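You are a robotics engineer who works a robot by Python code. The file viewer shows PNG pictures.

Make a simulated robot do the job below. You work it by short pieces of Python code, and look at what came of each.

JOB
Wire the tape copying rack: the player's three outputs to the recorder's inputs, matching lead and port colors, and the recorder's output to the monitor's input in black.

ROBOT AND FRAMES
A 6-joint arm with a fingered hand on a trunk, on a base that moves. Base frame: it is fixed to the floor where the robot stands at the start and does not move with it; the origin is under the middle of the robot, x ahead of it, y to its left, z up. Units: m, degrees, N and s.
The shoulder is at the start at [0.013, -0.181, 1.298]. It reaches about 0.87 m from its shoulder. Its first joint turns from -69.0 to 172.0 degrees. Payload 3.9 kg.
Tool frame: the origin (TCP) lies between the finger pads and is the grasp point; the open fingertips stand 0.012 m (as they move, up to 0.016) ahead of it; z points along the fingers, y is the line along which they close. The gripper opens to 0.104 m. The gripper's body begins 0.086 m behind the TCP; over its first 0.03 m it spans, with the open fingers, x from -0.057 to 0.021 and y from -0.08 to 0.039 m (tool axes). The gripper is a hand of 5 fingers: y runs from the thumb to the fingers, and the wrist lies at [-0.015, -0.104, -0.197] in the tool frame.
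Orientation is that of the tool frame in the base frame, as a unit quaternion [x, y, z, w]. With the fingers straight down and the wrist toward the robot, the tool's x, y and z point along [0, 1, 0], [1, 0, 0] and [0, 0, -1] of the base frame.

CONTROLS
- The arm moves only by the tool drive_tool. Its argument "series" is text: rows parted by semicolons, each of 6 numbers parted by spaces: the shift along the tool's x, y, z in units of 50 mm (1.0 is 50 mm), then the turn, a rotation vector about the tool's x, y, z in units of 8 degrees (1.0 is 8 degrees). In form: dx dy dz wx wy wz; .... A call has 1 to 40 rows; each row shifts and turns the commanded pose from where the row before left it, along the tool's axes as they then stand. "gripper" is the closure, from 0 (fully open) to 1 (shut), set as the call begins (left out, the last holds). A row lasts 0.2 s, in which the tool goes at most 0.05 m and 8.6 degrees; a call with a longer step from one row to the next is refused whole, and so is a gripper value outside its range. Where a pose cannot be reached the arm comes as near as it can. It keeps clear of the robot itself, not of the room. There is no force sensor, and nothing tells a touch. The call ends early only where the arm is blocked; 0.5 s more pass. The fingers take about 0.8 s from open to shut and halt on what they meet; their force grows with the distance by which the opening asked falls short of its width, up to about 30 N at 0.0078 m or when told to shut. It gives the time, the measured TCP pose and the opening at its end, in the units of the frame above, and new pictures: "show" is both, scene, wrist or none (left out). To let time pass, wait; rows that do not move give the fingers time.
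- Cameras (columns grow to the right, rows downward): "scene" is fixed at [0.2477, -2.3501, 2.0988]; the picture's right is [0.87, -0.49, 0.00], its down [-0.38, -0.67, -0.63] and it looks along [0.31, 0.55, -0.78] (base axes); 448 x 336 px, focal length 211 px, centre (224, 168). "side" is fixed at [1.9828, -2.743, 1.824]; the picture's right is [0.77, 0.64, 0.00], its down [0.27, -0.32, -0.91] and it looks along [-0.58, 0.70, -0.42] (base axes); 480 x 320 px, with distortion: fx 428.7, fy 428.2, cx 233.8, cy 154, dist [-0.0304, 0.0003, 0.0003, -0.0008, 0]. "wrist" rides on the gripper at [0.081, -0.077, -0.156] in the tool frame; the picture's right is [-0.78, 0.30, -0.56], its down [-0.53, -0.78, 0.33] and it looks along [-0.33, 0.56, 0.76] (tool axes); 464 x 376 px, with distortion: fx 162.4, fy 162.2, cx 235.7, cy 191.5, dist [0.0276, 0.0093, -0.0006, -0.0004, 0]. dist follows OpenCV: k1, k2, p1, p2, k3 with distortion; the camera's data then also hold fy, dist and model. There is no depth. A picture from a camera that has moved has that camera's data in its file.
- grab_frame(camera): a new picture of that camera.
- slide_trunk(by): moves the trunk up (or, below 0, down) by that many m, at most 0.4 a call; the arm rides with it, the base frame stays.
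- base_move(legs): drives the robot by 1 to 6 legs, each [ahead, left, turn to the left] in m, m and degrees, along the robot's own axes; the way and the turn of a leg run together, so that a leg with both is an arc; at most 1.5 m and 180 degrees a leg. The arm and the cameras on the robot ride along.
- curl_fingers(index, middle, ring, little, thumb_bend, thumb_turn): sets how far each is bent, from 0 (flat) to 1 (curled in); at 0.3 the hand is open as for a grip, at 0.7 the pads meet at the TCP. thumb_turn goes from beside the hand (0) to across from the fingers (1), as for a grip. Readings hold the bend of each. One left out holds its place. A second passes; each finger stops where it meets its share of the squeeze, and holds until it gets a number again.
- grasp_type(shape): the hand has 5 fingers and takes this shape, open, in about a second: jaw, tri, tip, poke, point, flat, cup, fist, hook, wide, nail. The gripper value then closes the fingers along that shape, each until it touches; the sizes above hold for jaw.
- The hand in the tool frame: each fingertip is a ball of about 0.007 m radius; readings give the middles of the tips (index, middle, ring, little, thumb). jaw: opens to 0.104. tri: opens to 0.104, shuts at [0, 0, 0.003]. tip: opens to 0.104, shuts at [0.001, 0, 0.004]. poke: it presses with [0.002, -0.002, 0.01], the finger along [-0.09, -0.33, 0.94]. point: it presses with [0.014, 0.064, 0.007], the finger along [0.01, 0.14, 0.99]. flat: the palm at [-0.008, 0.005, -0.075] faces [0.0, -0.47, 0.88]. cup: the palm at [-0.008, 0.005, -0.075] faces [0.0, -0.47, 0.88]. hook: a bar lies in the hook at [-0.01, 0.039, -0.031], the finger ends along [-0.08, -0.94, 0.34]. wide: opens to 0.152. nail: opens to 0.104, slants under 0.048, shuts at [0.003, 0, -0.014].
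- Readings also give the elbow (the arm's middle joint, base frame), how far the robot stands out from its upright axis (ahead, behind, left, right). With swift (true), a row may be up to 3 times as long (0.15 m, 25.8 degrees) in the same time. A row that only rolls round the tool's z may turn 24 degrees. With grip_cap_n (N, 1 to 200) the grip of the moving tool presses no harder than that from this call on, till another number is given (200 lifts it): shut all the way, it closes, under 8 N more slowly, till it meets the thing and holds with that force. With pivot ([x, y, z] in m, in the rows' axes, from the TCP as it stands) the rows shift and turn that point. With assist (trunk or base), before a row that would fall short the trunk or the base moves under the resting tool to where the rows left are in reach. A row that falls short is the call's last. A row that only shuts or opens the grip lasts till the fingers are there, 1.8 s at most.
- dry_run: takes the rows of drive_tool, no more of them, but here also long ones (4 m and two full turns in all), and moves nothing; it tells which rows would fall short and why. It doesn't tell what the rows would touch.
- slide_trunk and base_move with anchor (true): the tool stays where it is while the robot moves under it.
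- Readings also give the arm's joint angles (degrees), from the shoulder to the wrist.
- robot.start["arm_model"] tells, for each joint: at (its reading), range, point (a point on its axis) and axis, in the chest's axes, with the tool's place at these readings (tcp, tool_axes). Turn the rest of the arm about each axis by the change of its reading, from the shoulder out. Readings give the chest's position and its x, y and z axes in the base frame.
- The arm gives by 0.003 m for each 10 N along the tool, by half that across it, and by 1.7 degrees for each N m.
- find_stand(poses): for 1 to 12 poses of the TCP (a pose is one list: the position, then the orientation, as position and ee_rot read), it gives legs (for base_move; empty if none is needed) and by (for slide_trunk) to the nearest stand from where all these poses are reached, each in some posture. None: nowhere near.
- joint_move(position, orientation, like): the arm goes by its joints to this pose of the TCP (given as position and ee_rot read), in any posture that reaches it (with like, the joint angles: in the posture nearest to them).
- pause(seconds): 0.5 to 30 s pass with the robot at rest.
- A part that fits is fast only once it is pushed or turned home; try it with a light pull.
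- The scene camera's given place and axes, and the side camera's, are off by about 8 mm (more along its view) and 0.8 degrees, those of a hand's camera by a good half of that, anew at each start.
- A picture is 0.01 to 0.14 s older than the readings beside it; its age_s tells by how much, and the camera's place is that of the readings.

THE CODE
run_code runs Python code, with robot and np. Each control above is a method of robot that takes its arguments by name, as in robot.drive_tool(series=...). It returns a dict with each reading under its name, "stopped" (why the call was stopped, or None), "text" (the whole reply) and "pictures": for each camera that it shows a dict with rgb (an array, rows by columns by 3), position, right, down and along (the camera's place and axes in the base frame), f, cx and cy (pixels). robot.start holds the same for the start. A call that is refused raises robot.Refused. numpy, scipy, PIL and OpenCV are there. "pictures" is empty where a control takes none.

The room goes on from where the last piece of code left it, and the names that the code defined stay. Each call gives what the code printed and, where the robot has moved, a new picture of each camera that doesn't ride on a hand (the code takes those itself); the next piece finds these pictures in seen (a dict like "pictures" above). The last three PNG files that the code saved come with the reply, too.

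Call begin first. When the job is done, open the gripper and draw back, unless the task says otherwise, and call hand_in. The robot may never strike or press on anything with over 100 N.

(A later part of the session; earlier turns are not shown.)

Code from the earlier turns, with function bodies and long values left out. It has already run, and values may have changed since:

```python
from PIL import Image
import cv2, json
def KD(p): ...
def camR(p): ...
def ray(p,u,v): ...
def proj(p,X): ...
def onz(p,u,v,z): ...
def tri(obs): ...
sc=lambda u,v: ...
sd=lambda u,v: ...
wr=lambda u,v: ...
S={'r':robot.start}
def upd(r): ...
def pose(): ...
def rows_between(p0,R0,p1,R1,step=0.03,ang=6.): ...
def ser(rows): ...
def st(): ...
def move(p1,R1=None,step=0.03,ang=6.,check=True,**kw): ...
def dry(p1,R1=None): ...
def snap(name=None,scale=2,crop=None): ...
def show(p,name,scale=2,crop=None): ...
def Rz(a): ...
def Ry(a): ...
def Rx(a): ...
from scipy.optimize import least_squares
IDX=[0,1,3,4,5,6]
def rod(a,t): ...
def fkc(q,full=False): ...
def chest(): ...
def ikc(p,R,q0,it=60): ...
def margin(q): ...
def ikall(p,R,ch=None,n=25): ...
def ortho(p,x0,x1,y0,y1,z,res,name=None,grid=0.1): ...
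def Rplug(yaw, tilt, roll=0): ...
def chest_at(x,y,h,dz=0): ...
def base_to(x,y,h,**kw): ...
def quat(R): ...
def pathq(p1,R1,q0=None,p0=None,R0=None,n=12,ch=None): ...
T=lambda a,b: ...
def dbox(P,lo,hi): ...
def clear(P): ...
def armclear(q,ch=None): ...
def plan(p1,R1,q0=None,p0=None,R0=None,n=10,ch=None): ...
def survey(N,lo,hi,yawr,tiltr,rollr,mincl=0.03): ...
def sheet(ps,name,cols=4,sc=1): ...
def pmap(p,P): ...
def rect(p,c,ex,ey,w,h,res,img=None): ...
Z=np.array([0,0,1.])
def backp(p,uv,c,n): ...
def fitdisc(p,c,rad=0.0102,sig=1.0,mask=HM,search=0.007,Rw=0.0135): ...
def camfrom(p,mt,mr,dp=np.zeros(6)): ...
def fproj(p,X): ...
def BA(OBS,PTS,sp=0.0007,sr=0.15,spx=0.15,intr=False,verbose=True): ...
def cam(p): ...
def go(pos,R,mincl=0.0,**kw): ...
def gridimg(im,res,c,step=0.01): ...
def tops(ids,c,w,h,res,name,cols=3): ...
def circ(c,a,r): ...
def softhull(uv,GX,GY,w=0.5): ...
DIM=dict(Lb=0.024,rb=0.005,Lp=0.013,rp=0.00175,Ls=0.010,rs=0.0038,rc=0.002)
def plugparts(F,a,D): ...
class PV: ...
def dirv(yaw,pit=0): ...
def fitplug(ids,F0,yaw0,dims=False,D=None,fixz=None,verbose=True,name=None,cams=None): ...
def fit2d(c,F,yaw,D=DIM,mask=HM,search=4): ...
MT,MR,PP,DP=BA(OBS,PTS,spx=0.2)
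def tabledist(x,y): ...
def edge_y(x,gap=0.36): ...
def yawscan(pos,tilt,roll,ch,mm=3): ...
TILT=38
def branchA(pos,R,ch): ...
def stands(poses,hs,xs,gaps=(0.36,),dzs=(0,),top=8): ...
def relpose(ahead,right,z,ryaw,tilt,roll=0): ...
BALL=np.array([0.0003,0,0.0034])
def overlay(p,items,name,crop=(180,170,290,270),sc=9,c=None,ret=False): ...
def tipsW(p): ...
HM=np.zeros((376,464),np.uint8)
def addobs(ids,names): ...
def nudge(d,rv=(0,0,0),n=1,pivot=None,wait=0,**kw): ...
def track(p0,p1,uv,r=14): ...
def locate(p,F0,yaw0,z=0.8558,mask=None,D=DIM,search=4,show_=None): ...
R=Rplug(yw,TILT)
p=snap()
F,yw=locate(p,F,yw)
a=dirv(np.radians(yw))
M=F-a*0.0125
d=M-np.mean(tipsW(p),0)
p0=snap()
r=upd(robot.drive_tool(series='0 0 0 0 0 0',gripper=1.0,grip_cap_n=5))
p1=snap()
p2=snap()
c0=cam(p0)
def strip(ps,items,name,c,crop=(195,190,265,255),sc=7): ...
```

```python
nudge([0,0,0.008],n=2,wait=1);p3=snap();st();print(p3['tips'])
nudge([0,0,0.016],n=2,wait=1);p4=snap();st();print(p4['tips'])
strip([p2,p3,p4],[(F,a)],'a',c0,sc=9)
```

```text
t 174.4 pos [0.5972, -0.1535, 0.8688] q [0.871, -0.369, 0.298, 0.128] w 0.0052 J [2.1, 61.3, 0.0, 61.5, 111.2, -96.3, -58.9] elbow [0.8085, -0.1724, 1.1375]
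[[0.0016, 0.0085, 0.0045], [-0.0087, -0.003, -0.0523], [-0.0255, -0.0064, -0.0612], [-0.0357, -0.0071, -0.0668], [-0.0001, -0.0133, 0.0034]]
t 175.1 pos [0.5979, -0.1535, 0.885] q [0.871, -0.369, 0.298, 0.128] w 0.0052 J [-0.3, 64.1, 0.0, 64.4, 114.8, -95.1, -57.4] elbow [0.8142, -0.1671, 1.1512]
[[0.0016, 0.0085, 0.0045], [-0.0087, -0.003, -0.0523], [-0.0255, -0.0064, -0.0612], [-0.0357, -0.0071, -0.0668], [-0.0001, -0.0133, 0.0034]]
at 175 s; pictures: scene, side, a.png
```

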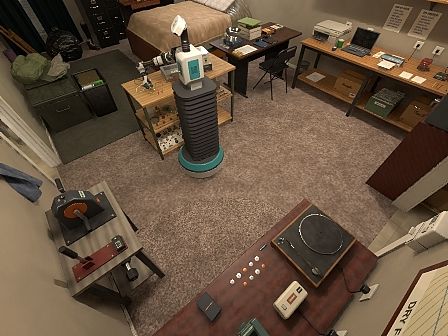

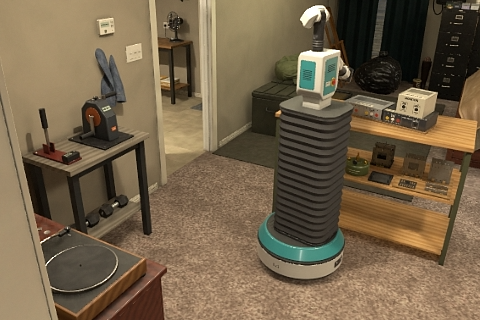

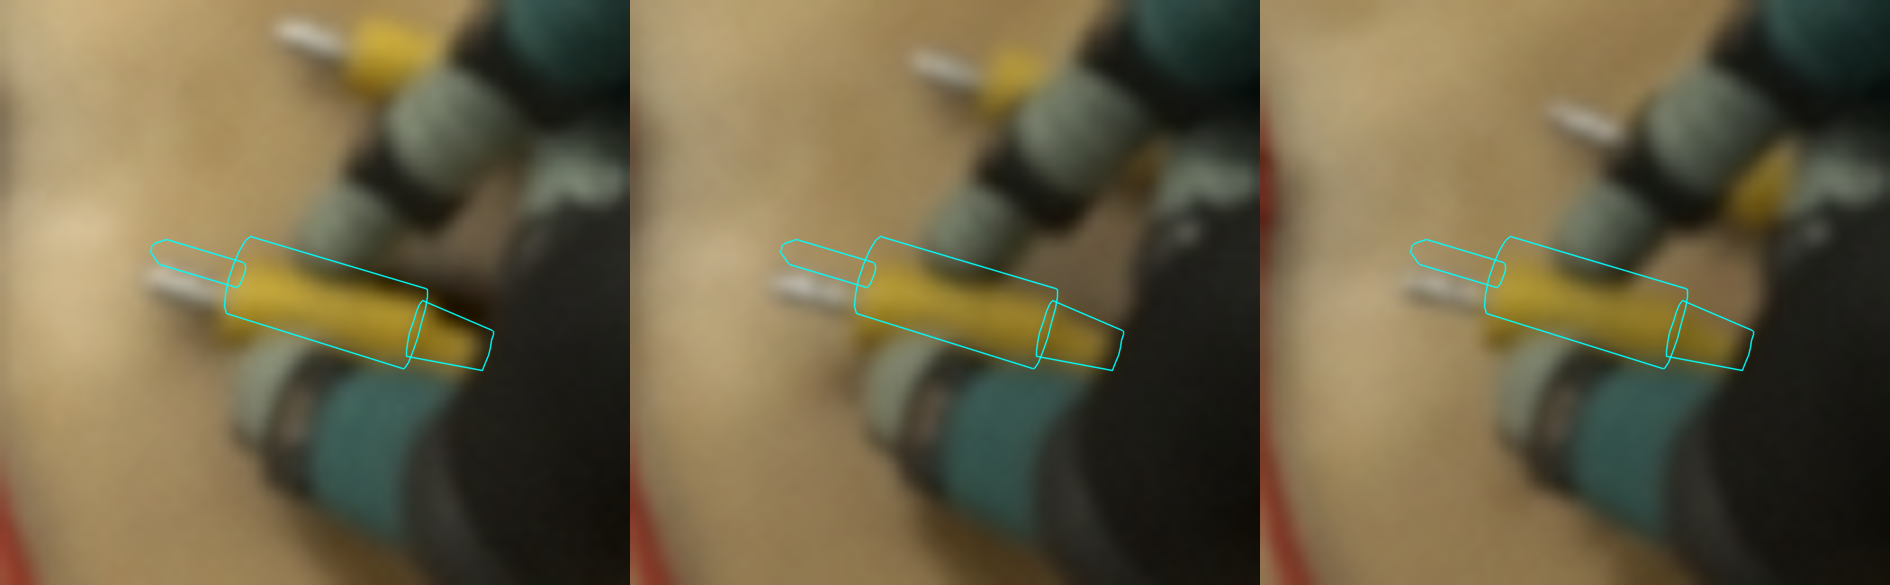

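```python
upd(robot.pause(seconds=6));p5=snap();st();print(p5['tips'][0],p5['tips'][4])
nudge([0,0,0.04],n=4,wait=1);p6=snap();st();print(p6['tips'][0],p6['tips'][4])
strip([p4,p5,p6],[(F,a)],'a',c0,sc=9);show(p6,'b')
```

```text
t 181.3 pos [0.5978, -0.1534, 0.8849] q [0.871, -0.369, 0.298, 0.128] w 0.0039 J [-0.2, 64.1, 0.0, 64.3, 114.8, -95.1, -57.4] elbow [0.8142, -0.1671, 1.1512]
[0.0009, 0.0094, 0.0049] [0.0008, -0.0139, 0.0037]
t 182.6 pos [0.5982, -0.1524, 0.9245] q [0.871, -0.369, 0.298, 0.128] w 0.0039 J [-7.0, 72.6, 0.0, 70.6, 125.1, -91.0, -55.5] elbow [0.8252, -0.1503, 1.1931]
[0.0009, 0.0094, 0.0049] [0.0008, -0.0139, 0.0037]
at 183 s; pictures: scene, side, a.png, b.png
```

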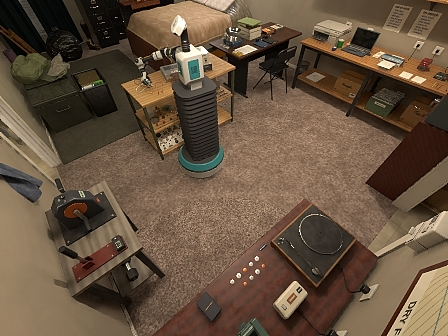

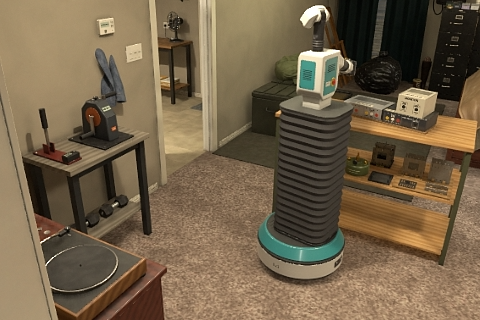

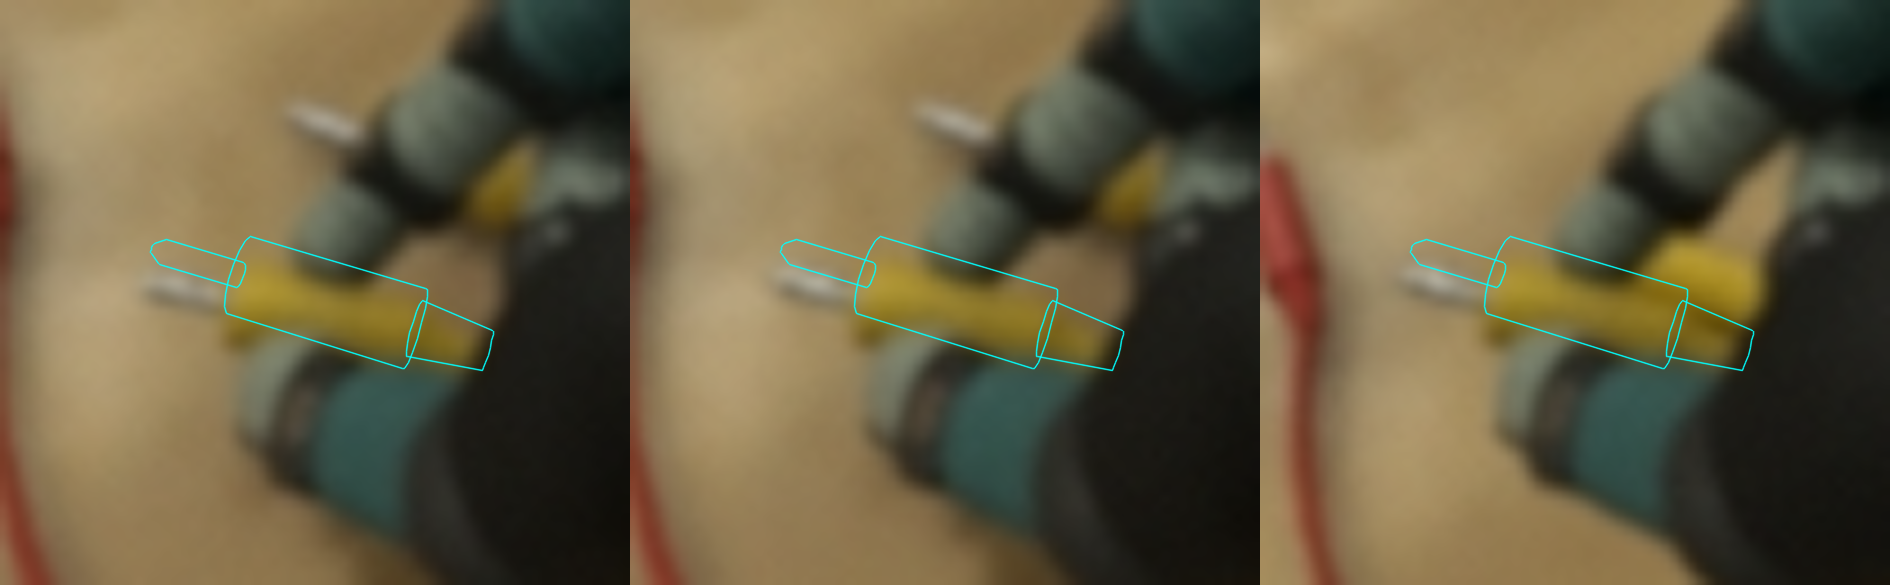

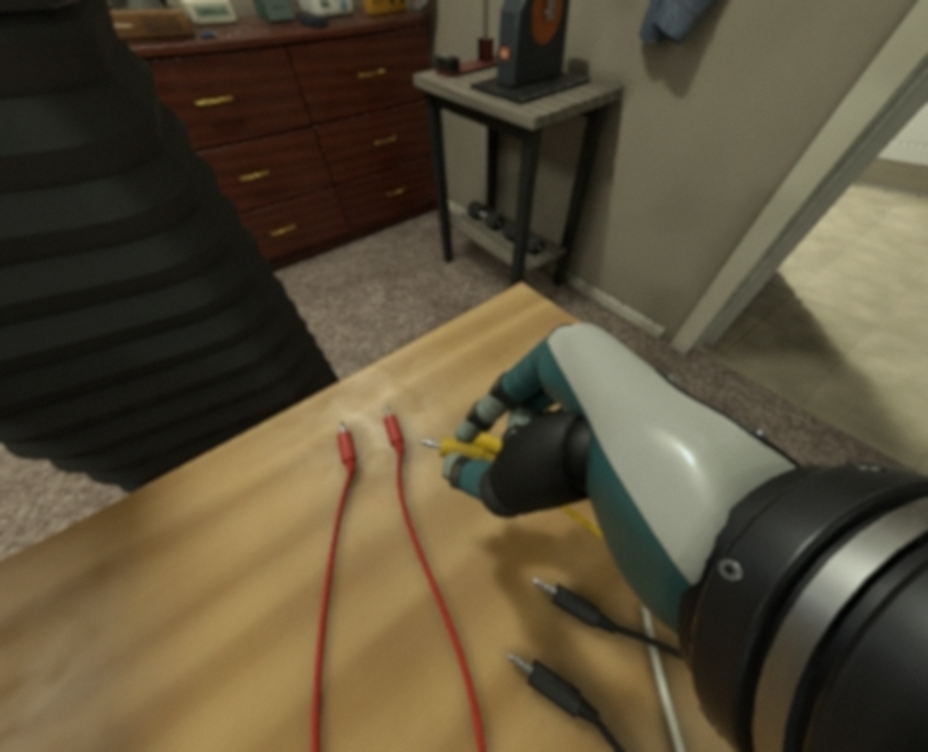

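```python
def basecheck(x,y,h,n=6):
    bx,by,bh=S['r']['robot x, y, heading'];q=np.array(S['r']['joint angles'],float);dz=S['r']['chest position'][2]-1.297
    return [np.round([armclear(q,chest_at(bx+(x-bx)*t,by+(y-by)*t,bh+(h-bh)*t,dz)).min(),tabledist(bx+(x-bx)*t,by+(y-by)*t)],3).tolist() for t in np.linspace(0,1,n)]
pos,R=relpose(0.30,0.44,0.97,115,TILT);print(pos,plan(pos,R))
pos,R=relpose(0.26,0.45,0.97,115,TILT);print(pos,plan(pos,R))
go(pos,R,0.0,step=0.015,ang=4);st()
print(basecheck(1.12,-0.60,180))
p=snap();strip([p6,p],[(F,a)],'a',c0,sc=9);show(p,'b')
```

```text
[ 0.5535 -0.2078  0.97  ] (None, 0.8, 0)
[ 0.5934 -0.1977  0.97  ] (None, 0.6, 0)
no IK path 0.6
t 182.6 pos [0.5982, -0.1524, 0.9245] q [0.871, -0.369, 0.298, 0.128] w 0.0039 J [-7.0, 72.6, 0.0, 70.6, 125.1, -91.0, -55.5] elbow [0.8252, -0.1503, 1.1931]
[[0.053, 0.37], [0.053, 0.37], [0.05, 0.369], [0.006, 0.369], [-0.008, 0.369], [-0.015, 0.368]]
at 183 s; pictures: a.png, b.png
```

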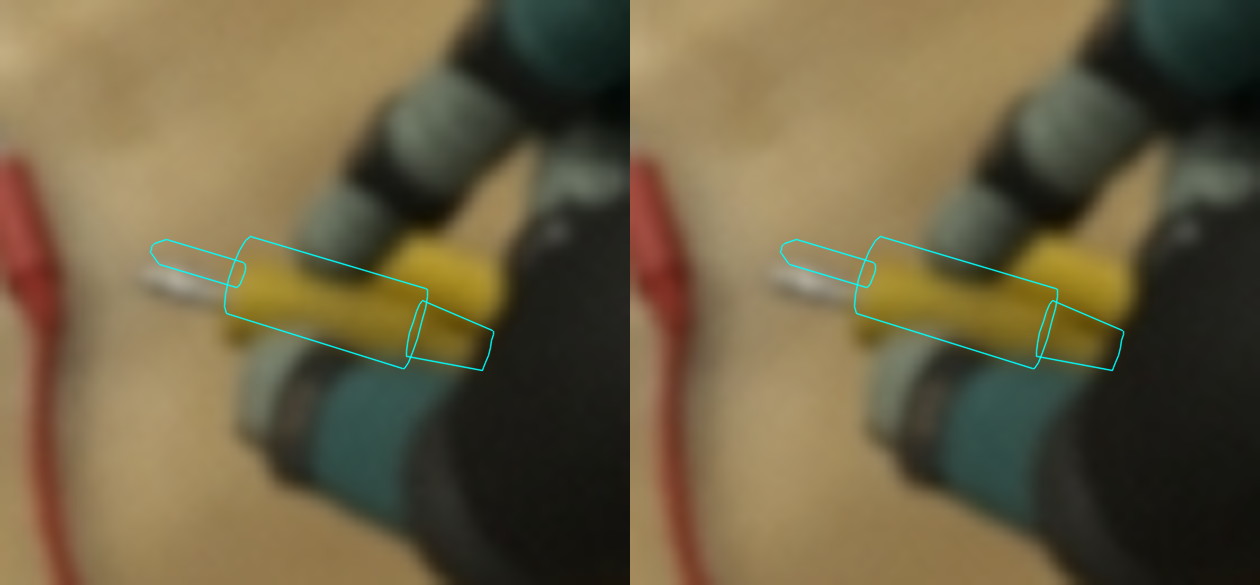

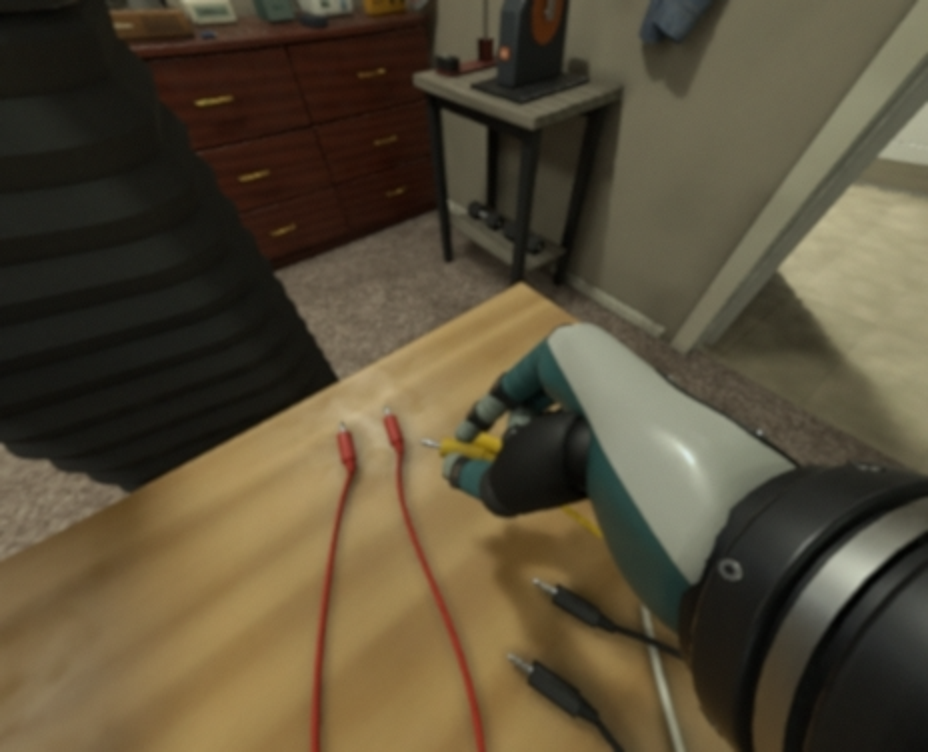

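```python
def envelope(z,tilt,rights=(0.15,0.25,0.32,0.4,0.47),aheads=(0.3,0.4,0.5,0.6)):
    c,C=chest_at(0,0,90)
    for rt_ in rights:
        for ah in aheads:
            pos=np.array([rt_,ah,z]);q0=None
            for y0 in (150,190,110):
                q0=branchA(pos,Rplug(y0,tilt),(c,C))
                if q0 is not None and margin(q0)>4 and q0[5]<-15: break
                q0=None
            if q0 is None: print(rt_,ah,None);continue
            ends=[]
            for sg in (-1,1):
                q=q0;y=y0
                for k in range(60):
                    q2,ok=ikc(C.T@(pos-c),C.T@Rplug(y+5*sg,tilt),q,15)
                    if not ok or margin(q2)<4 or np.abs(q2-q).max()>25 or q2[5]>-15: break
                    q=q2;y+=5*sg
                ends.append((y-90,np.round(q[IDX]).astype(int).tolist()))
            print('right',rt_,'ahead',ah,ends)
envelope(0.97,TILT)
```

```text
0.15 0.3 None
right 0.15 ahead 0.4 [(60, [-10, -13, 137, 1, -77, 35]), (145, [20, 20, 103, 78, -109, -10])]
right 0.15 ahead 0.5 [(50, [5, -16, 118, -12, -72, 45]), (145, [40, 12, 73, 65, -110, -23])]
right 0.15 ahead 0.6 [(35, [20, -17, 94, -30, -64, 67]), (130, [57, 10, 42, 57, -93, -28])]
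0.25 0.3 None
right 0.25 ahead 0.4 [(20, [-10, -16, 131, -33, -70, 70]), (145, [22, 35, 94, 90, -107, -19])]
right 0.25 ahead 0.5 [(-5, [11, -18, 101, -58, -78, 101]), (140, [42, 24, 66, 73, -109, -28])]
right 0.25 ahead 0.6 [(-50, [54, -13, 29, -55, -103, 162]), (120, [56, 20, 41, 62, -91, -28])]
0.32 0.3 None
right 0.32 ahead 0.4 [(95, [-22, 82, 115, 105, -28, 11]), (145, [25, 41, 83, 93, -109, -28])]
right 0.32 ahead 0.5 [(-50, [30, -9, 73, -61, -108, 141]), (140, [50, 28, 48, 70, -111, -40])]
right 0.32 ahead 0.6 [(-55, [57, -7, 25, -51, -101, 163]), (110, [55, 26, 39, 65, -86, -25])]
0.4 0.3 None
right 0.4 ahead 0.4 [(90, [-31, 97, 97, 158, -26, -30]), (140, [30, 46, 67, 93, -111, -37])]
right 0.4 ahead 0.5 [(-55, [33, 1, 69, -51, -109, 143]), (125, [53, 37, 38, 73, -103, -41])]
right 0.4 ahead 0.6 [(-55, [57, 1, 24, -48, -96, 159]), (95, [52, 33, 41, 68, -79, -19])]
0.47 0.3 None
right 0.47 ahead 0.4 [(90, [-18, 84, 85, 138, -44, -22]), (130, [37, 50, 50, 89, -110, -44])]
right 0.47 ahead 0.5 [(-65, [40, 9, 56, -43, -110, 151]), (105, [45, 45, 42, 81, -91, -30])]
right 0.47 ahead 0.6 [(-55, [63, 7, 12, -47, -87, 159]), (80, [49, 38, 41, 69, -70, -11])]
at 183 s; pictures: none, as the robot has not moved
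```

```python
class Sim:
    def __init__(s):
        s.b=np.array(S['r']['robot x, y, heading'],float);s.dz=S['r']['chest position'][2]-1.297
        s.p,s.R=pose();s.q=np.array(S['r']['joint angles'],float);s.ok=True;s.steps=[]
    def ch(s,b=None): return chest_at(*(s.b if b is None else b),s.dz)
    def rep(s,k,m,cl):
        rel=Rz(s.b[2]).T@(s.p-[s.b[0],s.b[1],0])
        print(k,'m',round(m),'cl',round(cl,3),np.round(s.q[IDX]).astype(int),'tcp',np.round(s.p,3),'base',np.round(s.b,3),'gap',round(tabledist(*s.b[:2]),3),'ahead/right',np.round([rel[0],-rel[1]],2))
    def arm(s,pos,R,**kw):
        if not s.ok: return s
        if pos is None: pos=s.p
        q,m,cl=plan(pos,R,s.q,s.p,s.R,n=14,ch=s.ch())
        if q is None: print('arm FAIL at',m);s.ok=False;return s
        s.q=q;s.p=np.array(pos,float);s.R=R;s.rep('arm',m,cl);s.steps.append(('arm',s.p.copy(),R,kw));return s
    def base(s,x,y,h,anchor=False):
        if not s.ok: return s
        b1=np.array([x,y,h],float);m=999;cl=9
        for t in np.linspace(0.1,1,10):
            c,C=s.ch(s.b+(b1-s.b)*t)
            if anchor:
                s.q,ok=ikc(C.T@(s.p-c),C.T@s.R,s.q,30)
                if not ok: print('anchor FAIL at',t);s.ok=False;return s
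            m=min(m,margin(s.q));cl=min(cl,armclear(s.q,(c,C)).min())
        if not anchor:
            Rr=Rz(b1[2]-s.b[2]);s.p=np.r_[b1[:2],0]+Rr@(s.p-np.r_[s.b[:2],0]);s.R=Rr@s.R
        s.b=b1;s.rep('anch' if anchor else 'base',m,cl);s.steps.append(('base',b1.copy(),anchor,{}));return s
def leg_to(x,y,h):
    bx,by,bh=S['r']['robot x, y, heading'];d=Rz(bh).T@np.array([x-bx,y-by,0]);dh=(h-bh+180)%360-180;ph=np.radians(dh)
    if abs(ph)>1e-3:
        V=np.array([[np.sin(ph),-(1-np.cos(ph))],[1-np.cos(ph),np.sin(ph)]])/ph;d=np.linalg.solve(V,d[:2])
    return [float(d[0]),float(d[1]),float(dh)]
def run(steps,watch=True):
    ps=[]
    for k,A_,B_,kw in steps:
        if k=='arm':
            r=go(A_,B_,-0.03,**{'step':0.02,'ang':5,**kw})
            if r is None: break
        else:
            r=upd(robot.base_move(legs=[leg_to(*A_)],anchor=bool(B_)))
        print(k,r['time'],r['position'],r['robot x, y, heading'],'w',r['gripper_width'],np.round(r['joint angles']).astype(int))
        ps.append(snap())
        if r.get('stopped'): break
        t=np.array(r['fingertips'])
        if watch and t[0,1]-t[4,1]<0.018: print('LOST GRIP');break
    return ps
s=Sim().arm([0.60,-0.17,0.93],Rplug(300,TILT)).base(1.03,-0.61,180,True).arm([0.56,-0.22,0.98],Rplug(290,TILT)).base(1.30,-0.565,180)
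```

```text
arm m 4 cl 0.045 [-37  91  74 160 -68 -65] tcp [ 0.6  -0.17  0.93] base [  0.855  -0.647 180.2  ] gap 0.37 ahead/right [0.25 0.48]
anch m 18 cl 0.05 [ 30  47  56  91 -96 -36] tcp [ 0.6  -0.17  0.93] base [  1.03  -0.61 180.  ] gap 0.363 ahead/right [0.43 0.44]
arm m 21 cl 0.054 [ 23  50  77  94 -84 -13] tcp [ 0.56 -0.22  0.98] base [  1.03  -0.61 180.  ] gap 0.363 ahead/right [0.47 0.39]
base m 31 cl -0.008 [ 23  50  77  94 -84 -13] tcp [ 0.83  -0.175  0.98 ] base [  1.3    -0.565 180.   ] gap 0.364 ahead/right [0.47 0.39]
at 183 s; pictures: none, as the robot has not moved
```

```python
s=Sim().arm([0.60,-0.175,0.925],Rplug(306,TILT)).base(1.03,-0.61,180,True).arm([0.57,-0.22,0.99],Rplug(295,TILT)).base(1.19,-0.59,180)
if s.ok:
    ps=run(s.steps);strip(ps,[(F,a)],'a',c0);sheet(ps,'b',cols=2,sc=1.5)
```

```text
arm m 22 cl 0.045 [-24  82  76 142 -75 -58] tcp [ 0.6   -0.175  0.925] base [  0.855  -0.647 180.2  ] gap 0.37 ahead/right [0.25 0.47]
anch m 13 cl 0.045 [  36   44   48   85 -102  -43] tcp [ 0.6   -0.175  0.925] base [  1.03  -0.61 180.  ] gap 0.363 ahead/right [0.43 0.43]
arm m 15 cl 0.05 [ 25  50  76  95 -89 -16] tcp [ 0.57 -0.22  0.99] base [  1.03  -0.61 180.  ] gap 0.363 ahead/right [0.46 0.39]
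base m 26 cl 0.05 [ 25  50  76  95 -89 -16] tcp [ 0.73 -0.2   0.99] base [  1.19  -0.59 180.  ] gap 0.37 ahead/right [0.46 0.39]
arm 184.4 [0.5997, -0.1753, 0.9255] [0.855, -0.6468, 180.2] w 0.0021 [-27  85   0  78 146 -72 -59]
base 188.6 [0.5998, -0.1756, 0.9258] [1.0327, -0.611, 179.5] w 0.0044 [  36   44    0   52   86 -102  -40]
arm 190.4 [0.5696, -0.2195, 0.991] [1.0326, -0.6111, 179.5] w 0.0047 [ 25  50   0  78  95 -89 -15]
LOST GRIP
at 190 s; pictures: scene, side, a.png, b.png
```

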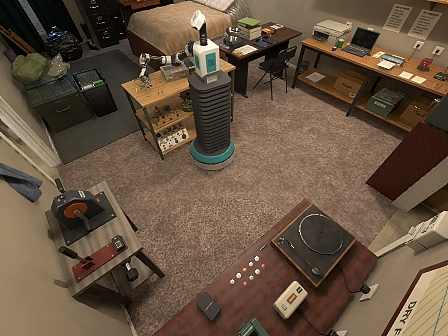

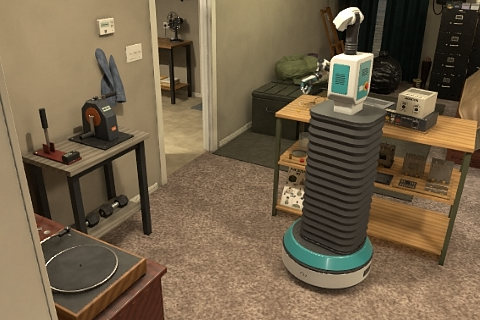

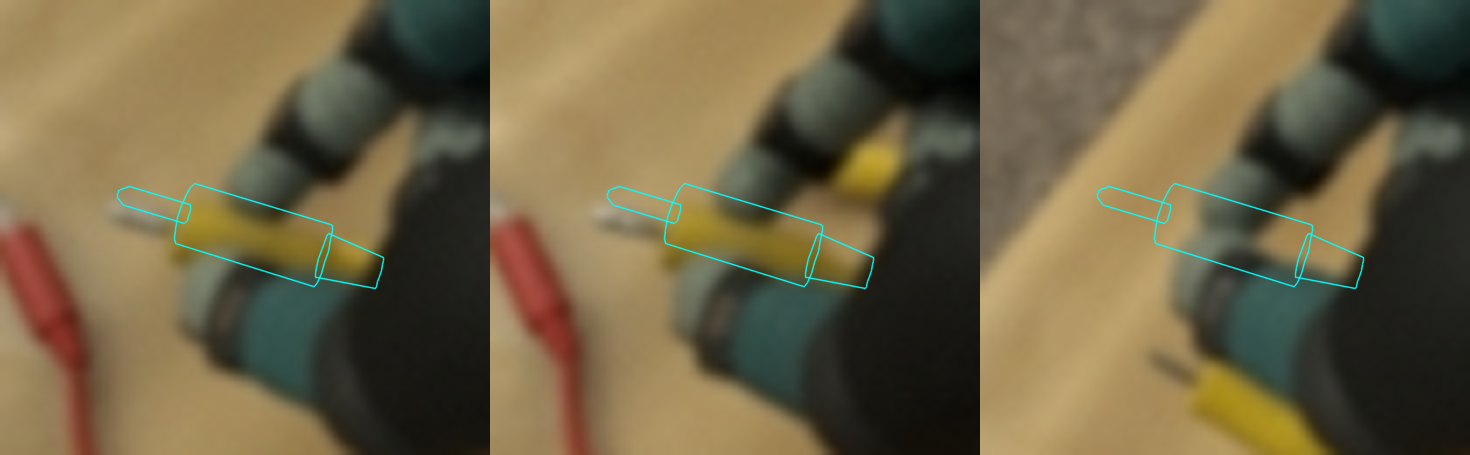

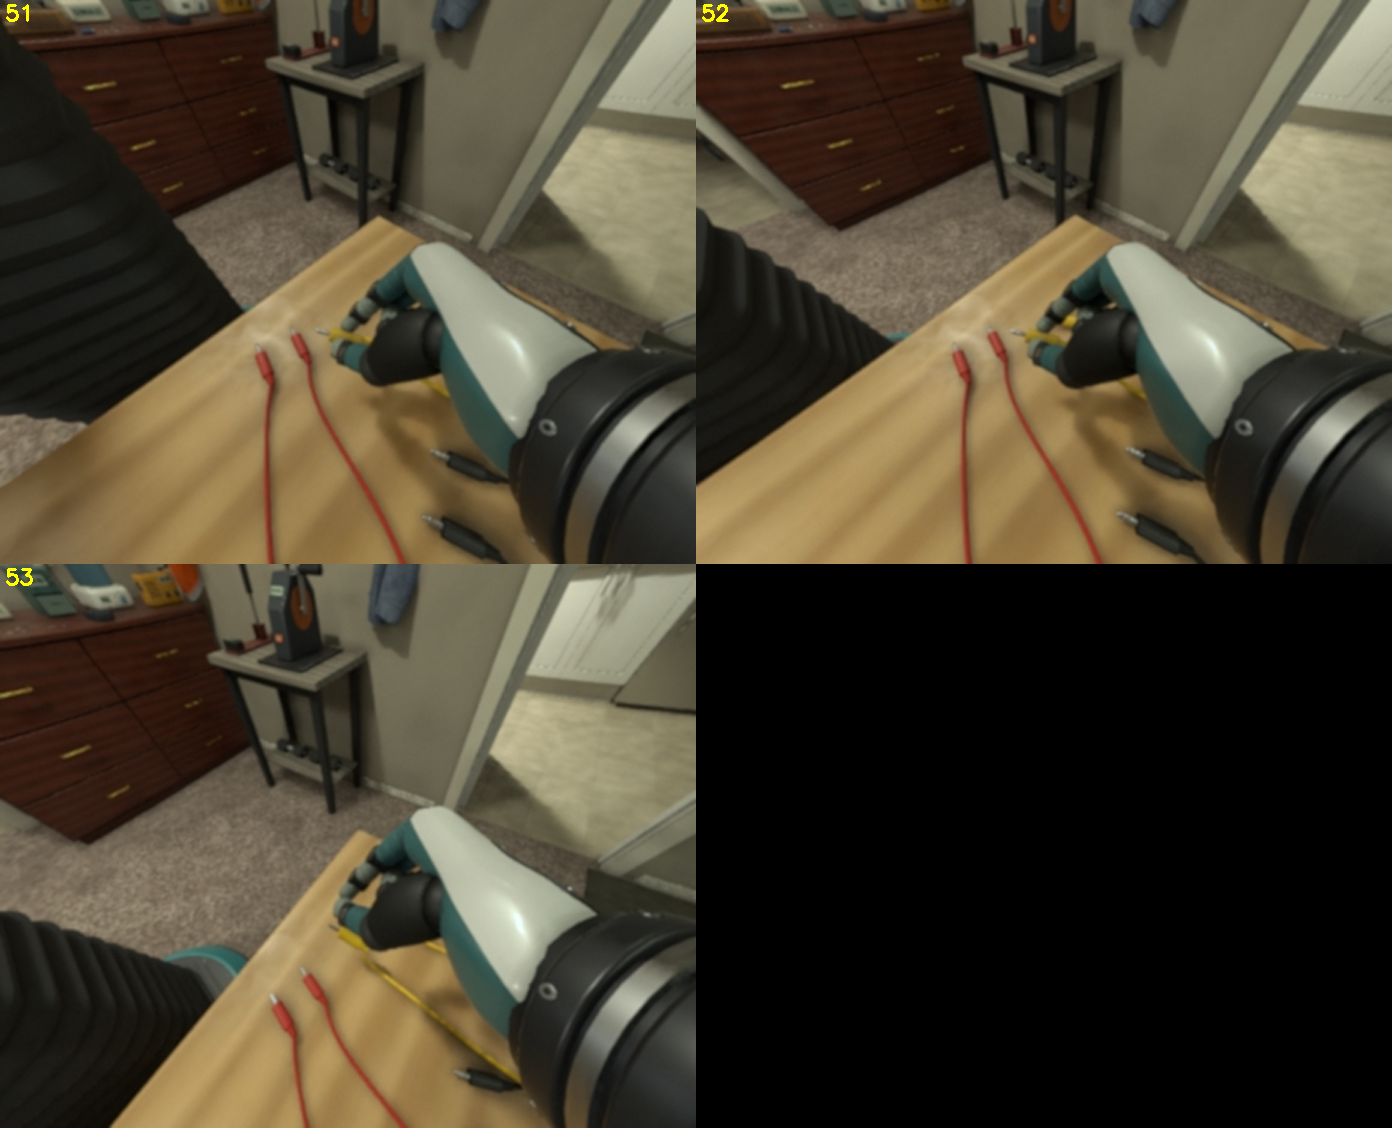

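```python
upd(robot.drive_tool(series='0 0 0 0 0 0;0 0 0 0 0 0',gripper=0.75));upd(robot.pause(seconds=1))
p=snap('a');ortho(cam(p),0.4,0.8,-0.36,0.05,0.855,0.0005,'b',0.05);
```

```text
at 194 s; pictures: scene, side, a.png, b.png
```

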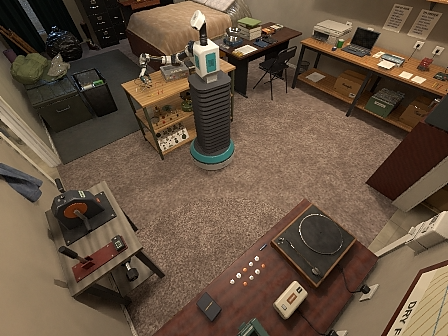

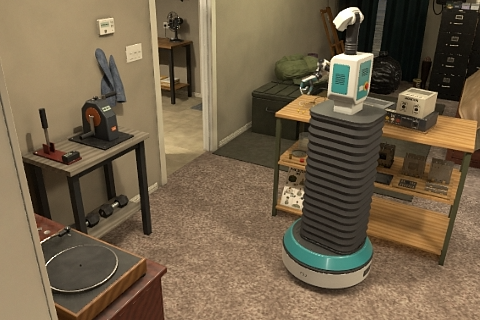

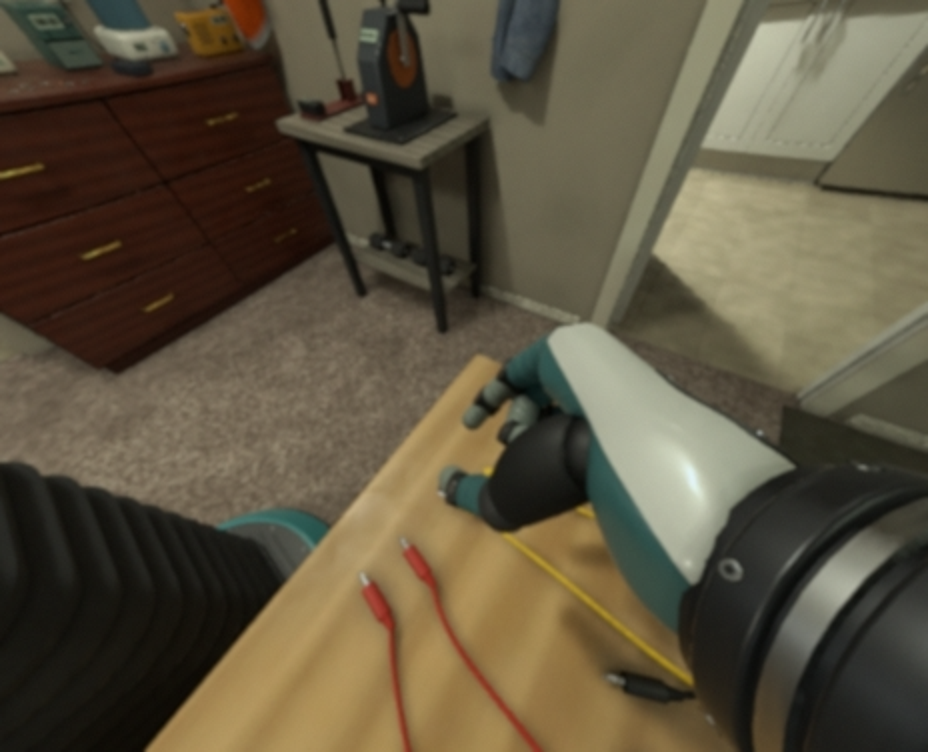

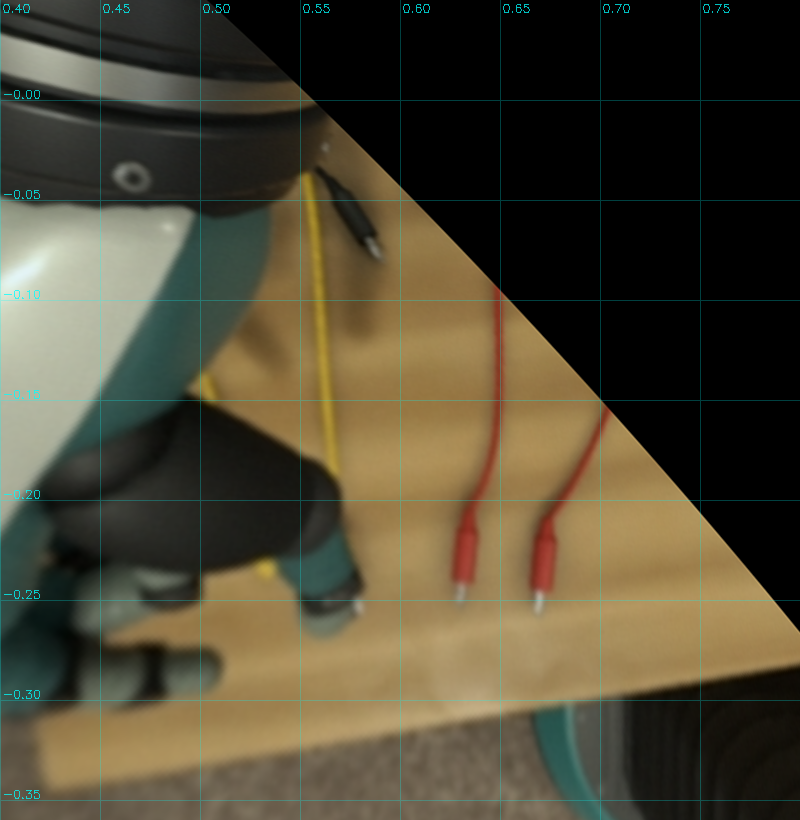

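```python
upd(robot.grasp_type(shape='nail'));upd(robot.drive_tool(series='0 0 0 0 0 0',gripper=0.77))
go([0.55,-0.15,0.93],Rplug(270,15),0.0);upd(robot.pause(seconds=0.5));p=snap('a');st()
go([0.50,-0.17,0.94],Rplug(230,15),0.0);upd(robot.pause(seconds=0.5));q=snap('c');st()
Image.fromarray(np.hstack([ortho(cam(x),0.4,0.8,-0.36,0.15,0.855,0.0005,None,0.05) for x in (p,q)])).save('b.png')
```

```text
t 199.3 pos [0.5502, -0.1507, 0.932] q [0.702, -0.701, 0.09, 0.091] w 0.0248 J [8.6, 52.4, 0.0, 92.5, 64.7, -61.8, 4.5] elbow [0.9633, -0.1669, 1.1026]
t 201.6 pos [0.5009, -0.17, 0.9382] q [-0.418, 0.899, -0.053, -0.117] w 0.0248 J [16.5, 31.3, 0.0, 94.6, 16.6, -73.3, 46.8] elbow [0.912, -0.256, 1.0333]
at 202 s; pictures: scene, side, a.png, c.png, b.png
```

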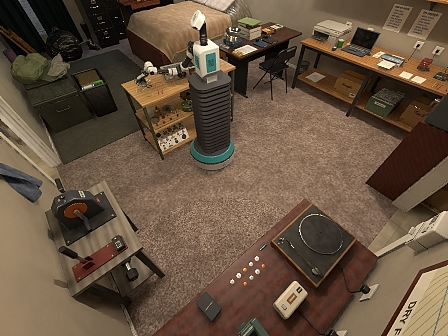

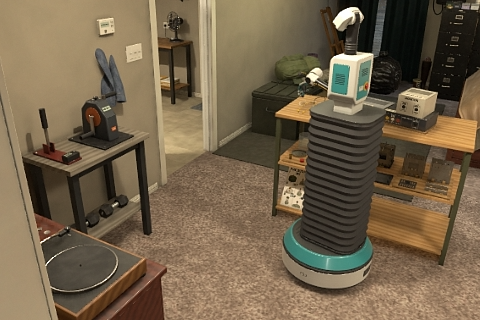

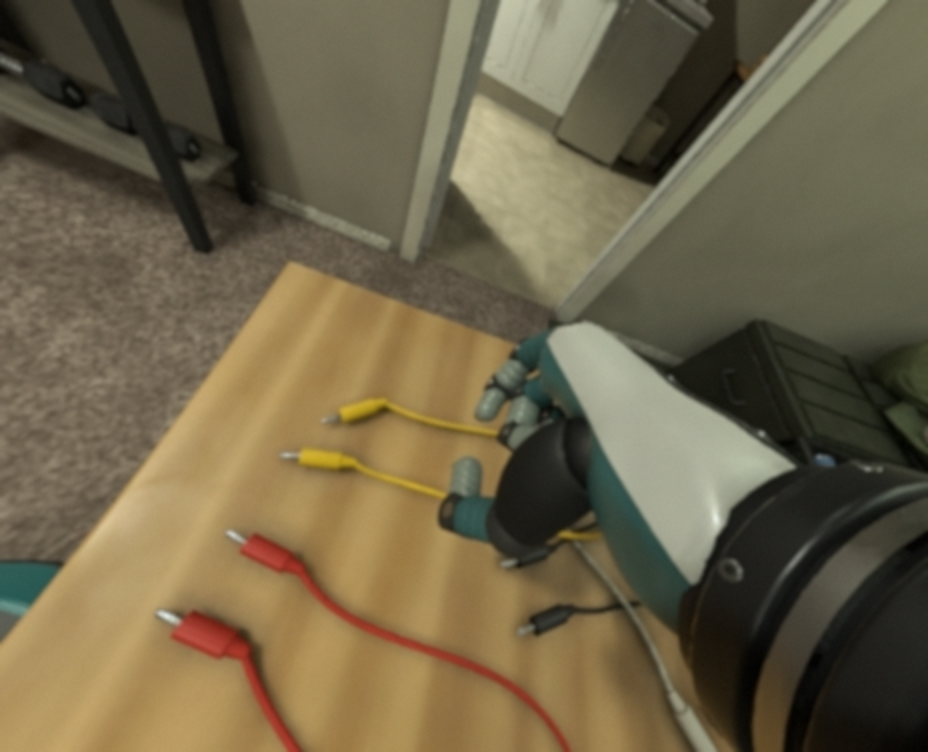

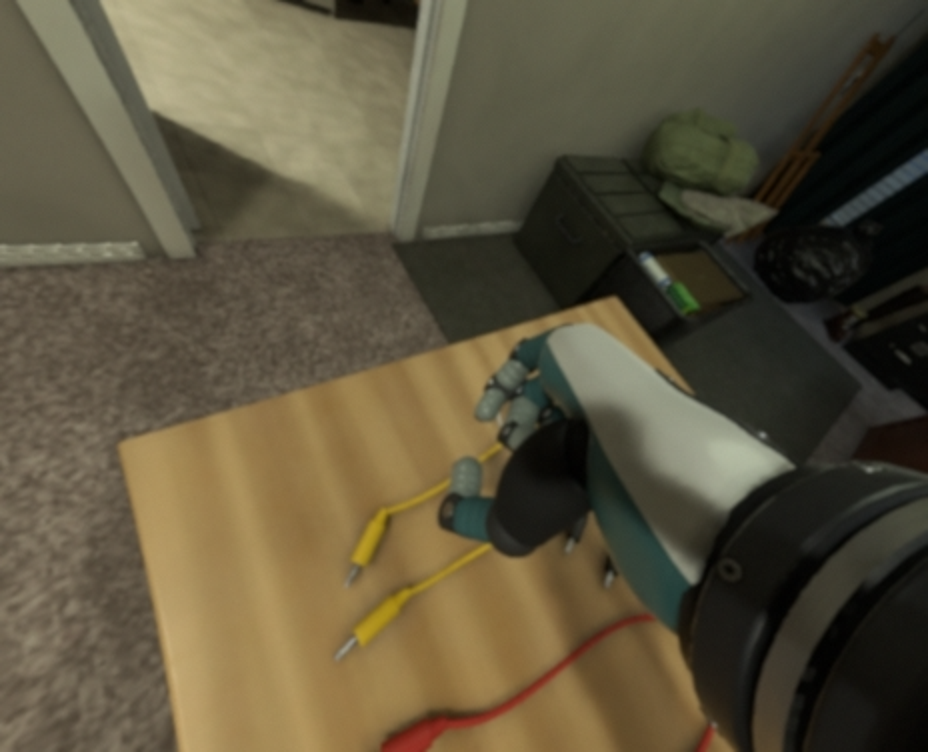

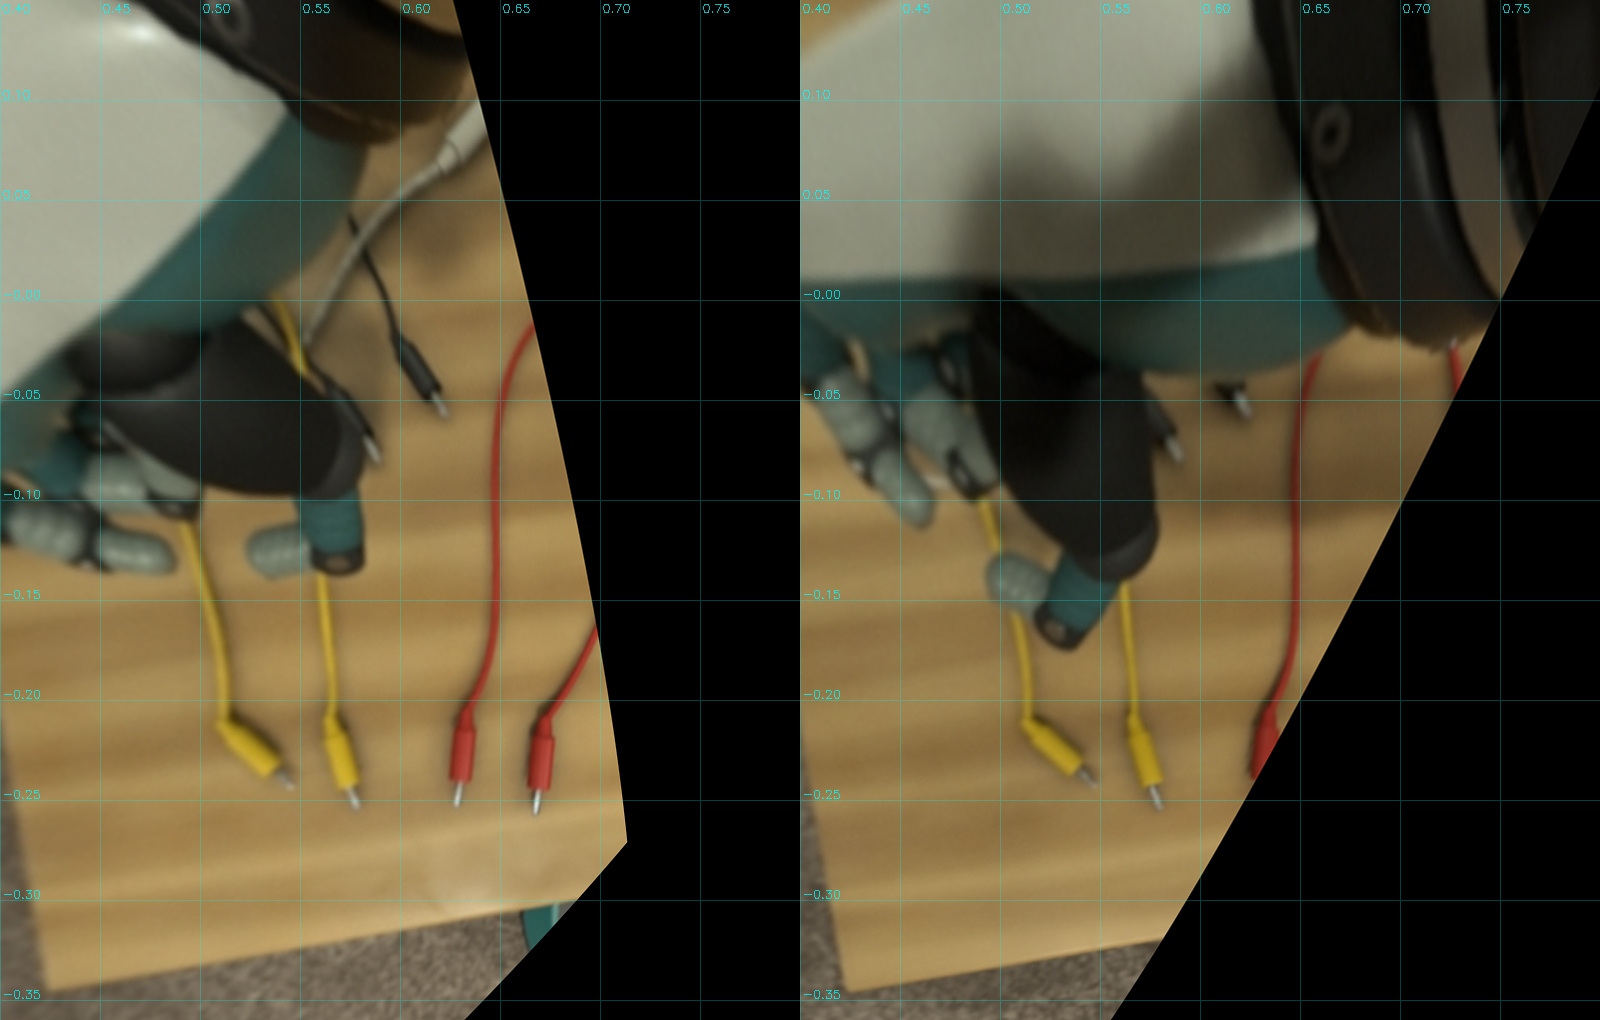

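```python
HM0=np.zeros((376,464),np.uint8)
cv2.fillPoly(HM0,[np.array([(218,247),(226,244),(226,229),(241,228),(242,245),(249,240),(249,212),(236,210),(238,196),(255,172),(272,160),(305,158),(400,225),(464,225),(464,376),(335,376),(338,315),(290,262),(258,280),(240,272),(218,265)])],1)
F,yw=locate(p,[0.5745,-0.2435,0.8558],-75,mask=HM0);F2,yw2=locate(q,F,yw,mask=HM0)
F=(F+F2)/2;yw=(yw+yw2)/2;a=dirv(np.radians(yw));M=F-a*0.013
NB=np.array([0.002,0,-0.0145]);NT=24
R=Rplug(yw,NT)
go(np.r_[M[:2],0.90]-R@NB,R,-0.04,step=0.02);st()
go(np.r_[M[:2],0.868]-R@NB,R,-0.05,step=0.01);upd(robot.pause(seconds=0.5));p=snap();st()
overlay(p,[(F,a)]+tipsW(p),'a');print(np.mean(tipsW(p),0)-M,p['tips'])
```

```text
F [ 0.5744 -0.242   0.8558] yaw -73.3 rms 5.8 frac 1.00
F [ 0.5757 -0.242   0.8558] yaw -73.5 rms 4.8 frac 1.00
t 203.9 pos [0.5721, -0.2319, 0.8872] q [0.785, -0.582, 0.167, 0.129] w 0.0248 J [9.5, 45.0, 0.0, 89.4, 77.0, -68.4, -13.3] elbow [0.9563, -0.192, 1.0719]
t 205.6 pos [0.5733, -0.2341, 0.8544] q [0.784, -0.584, 0.169, 0.122] w 0.0248 J [10.5, 41.1, 0.0, 84.6, 74.1, -68.3, -17.3] elbow [0.9501, -0.2054, 1.0577]
[ 0.001  -0.0011  0.0138] [[0.003, 0.0189, -0.0143], [-0.0086, -0.004, -0.0471], [-0.0258, -0.0076, -0.0547], [-0.0356, -0.0077, -0.0617], [0.0029, -0.0193, -0.0164]]
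at 206 s; pictures: scene, side, a.png
```

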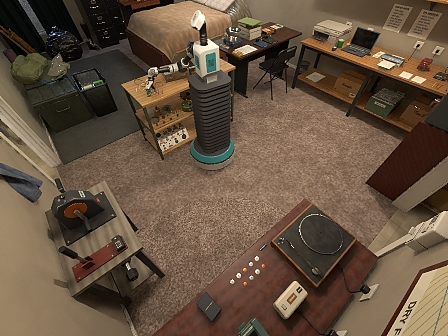

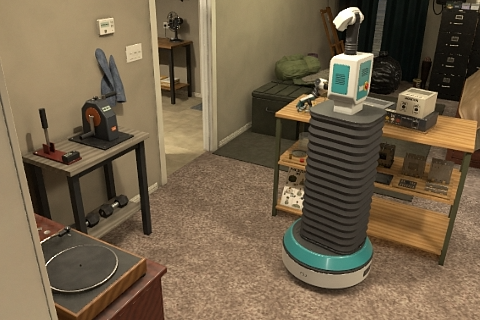

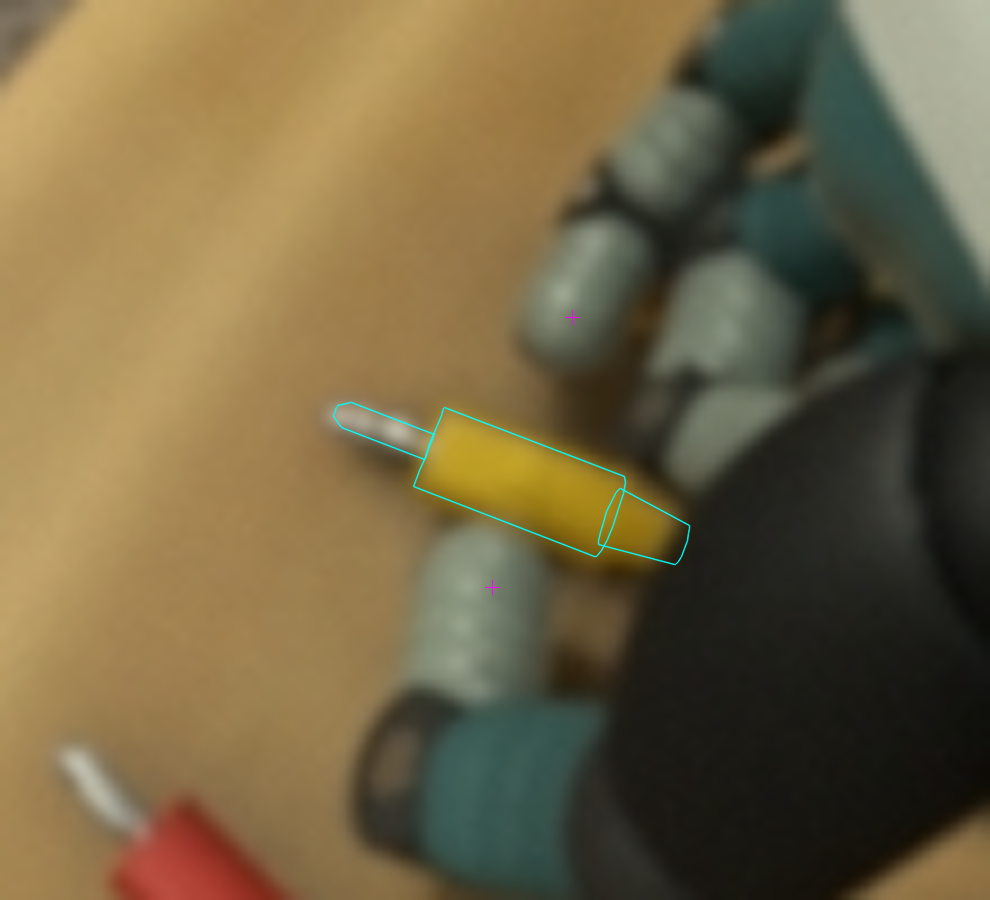

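```python
def touchdown(pts,step=0.001,nmax=10,thr=0.45,verbose=True):
    p=snap()
    for k in range(nmax):
        nudge([0,0,-step],wait=1);q=snap()
        c=cam(p);uv=fproj(c,pts);J=(fproj(c,np.array(pts)+[0,0,step])-uv).ravel();d=track(p,q,uv,10).ravel();f=d@J/(J@J)
        if verbose: print(k,'ball z',round(np.mean(tipsW(q),0)[2],4),'frac',round(f,2),np.round(d,2),q['tips'][0],q['tips'][4])
        p=q
        if f<thr: break
    return p
d=M-np.mean(tipsW(p),0)
nudge([d[0],d[1],-0.005],wait=1)
p0=touchdown([PP['R1']+[0,-0.014,0],F+a*0.004])
overlay(p0,[(F,a)]+tipsW(p0),'a')
```

```text
0 ball z 0.8659 frac -1.54 [1.01 0.99 0.08 0.21] [0.0018, 0.0183, -0.0137] [0.0029, -0.0193, -0.0164]
at 207 s; pictures: scene, side, a.png
```

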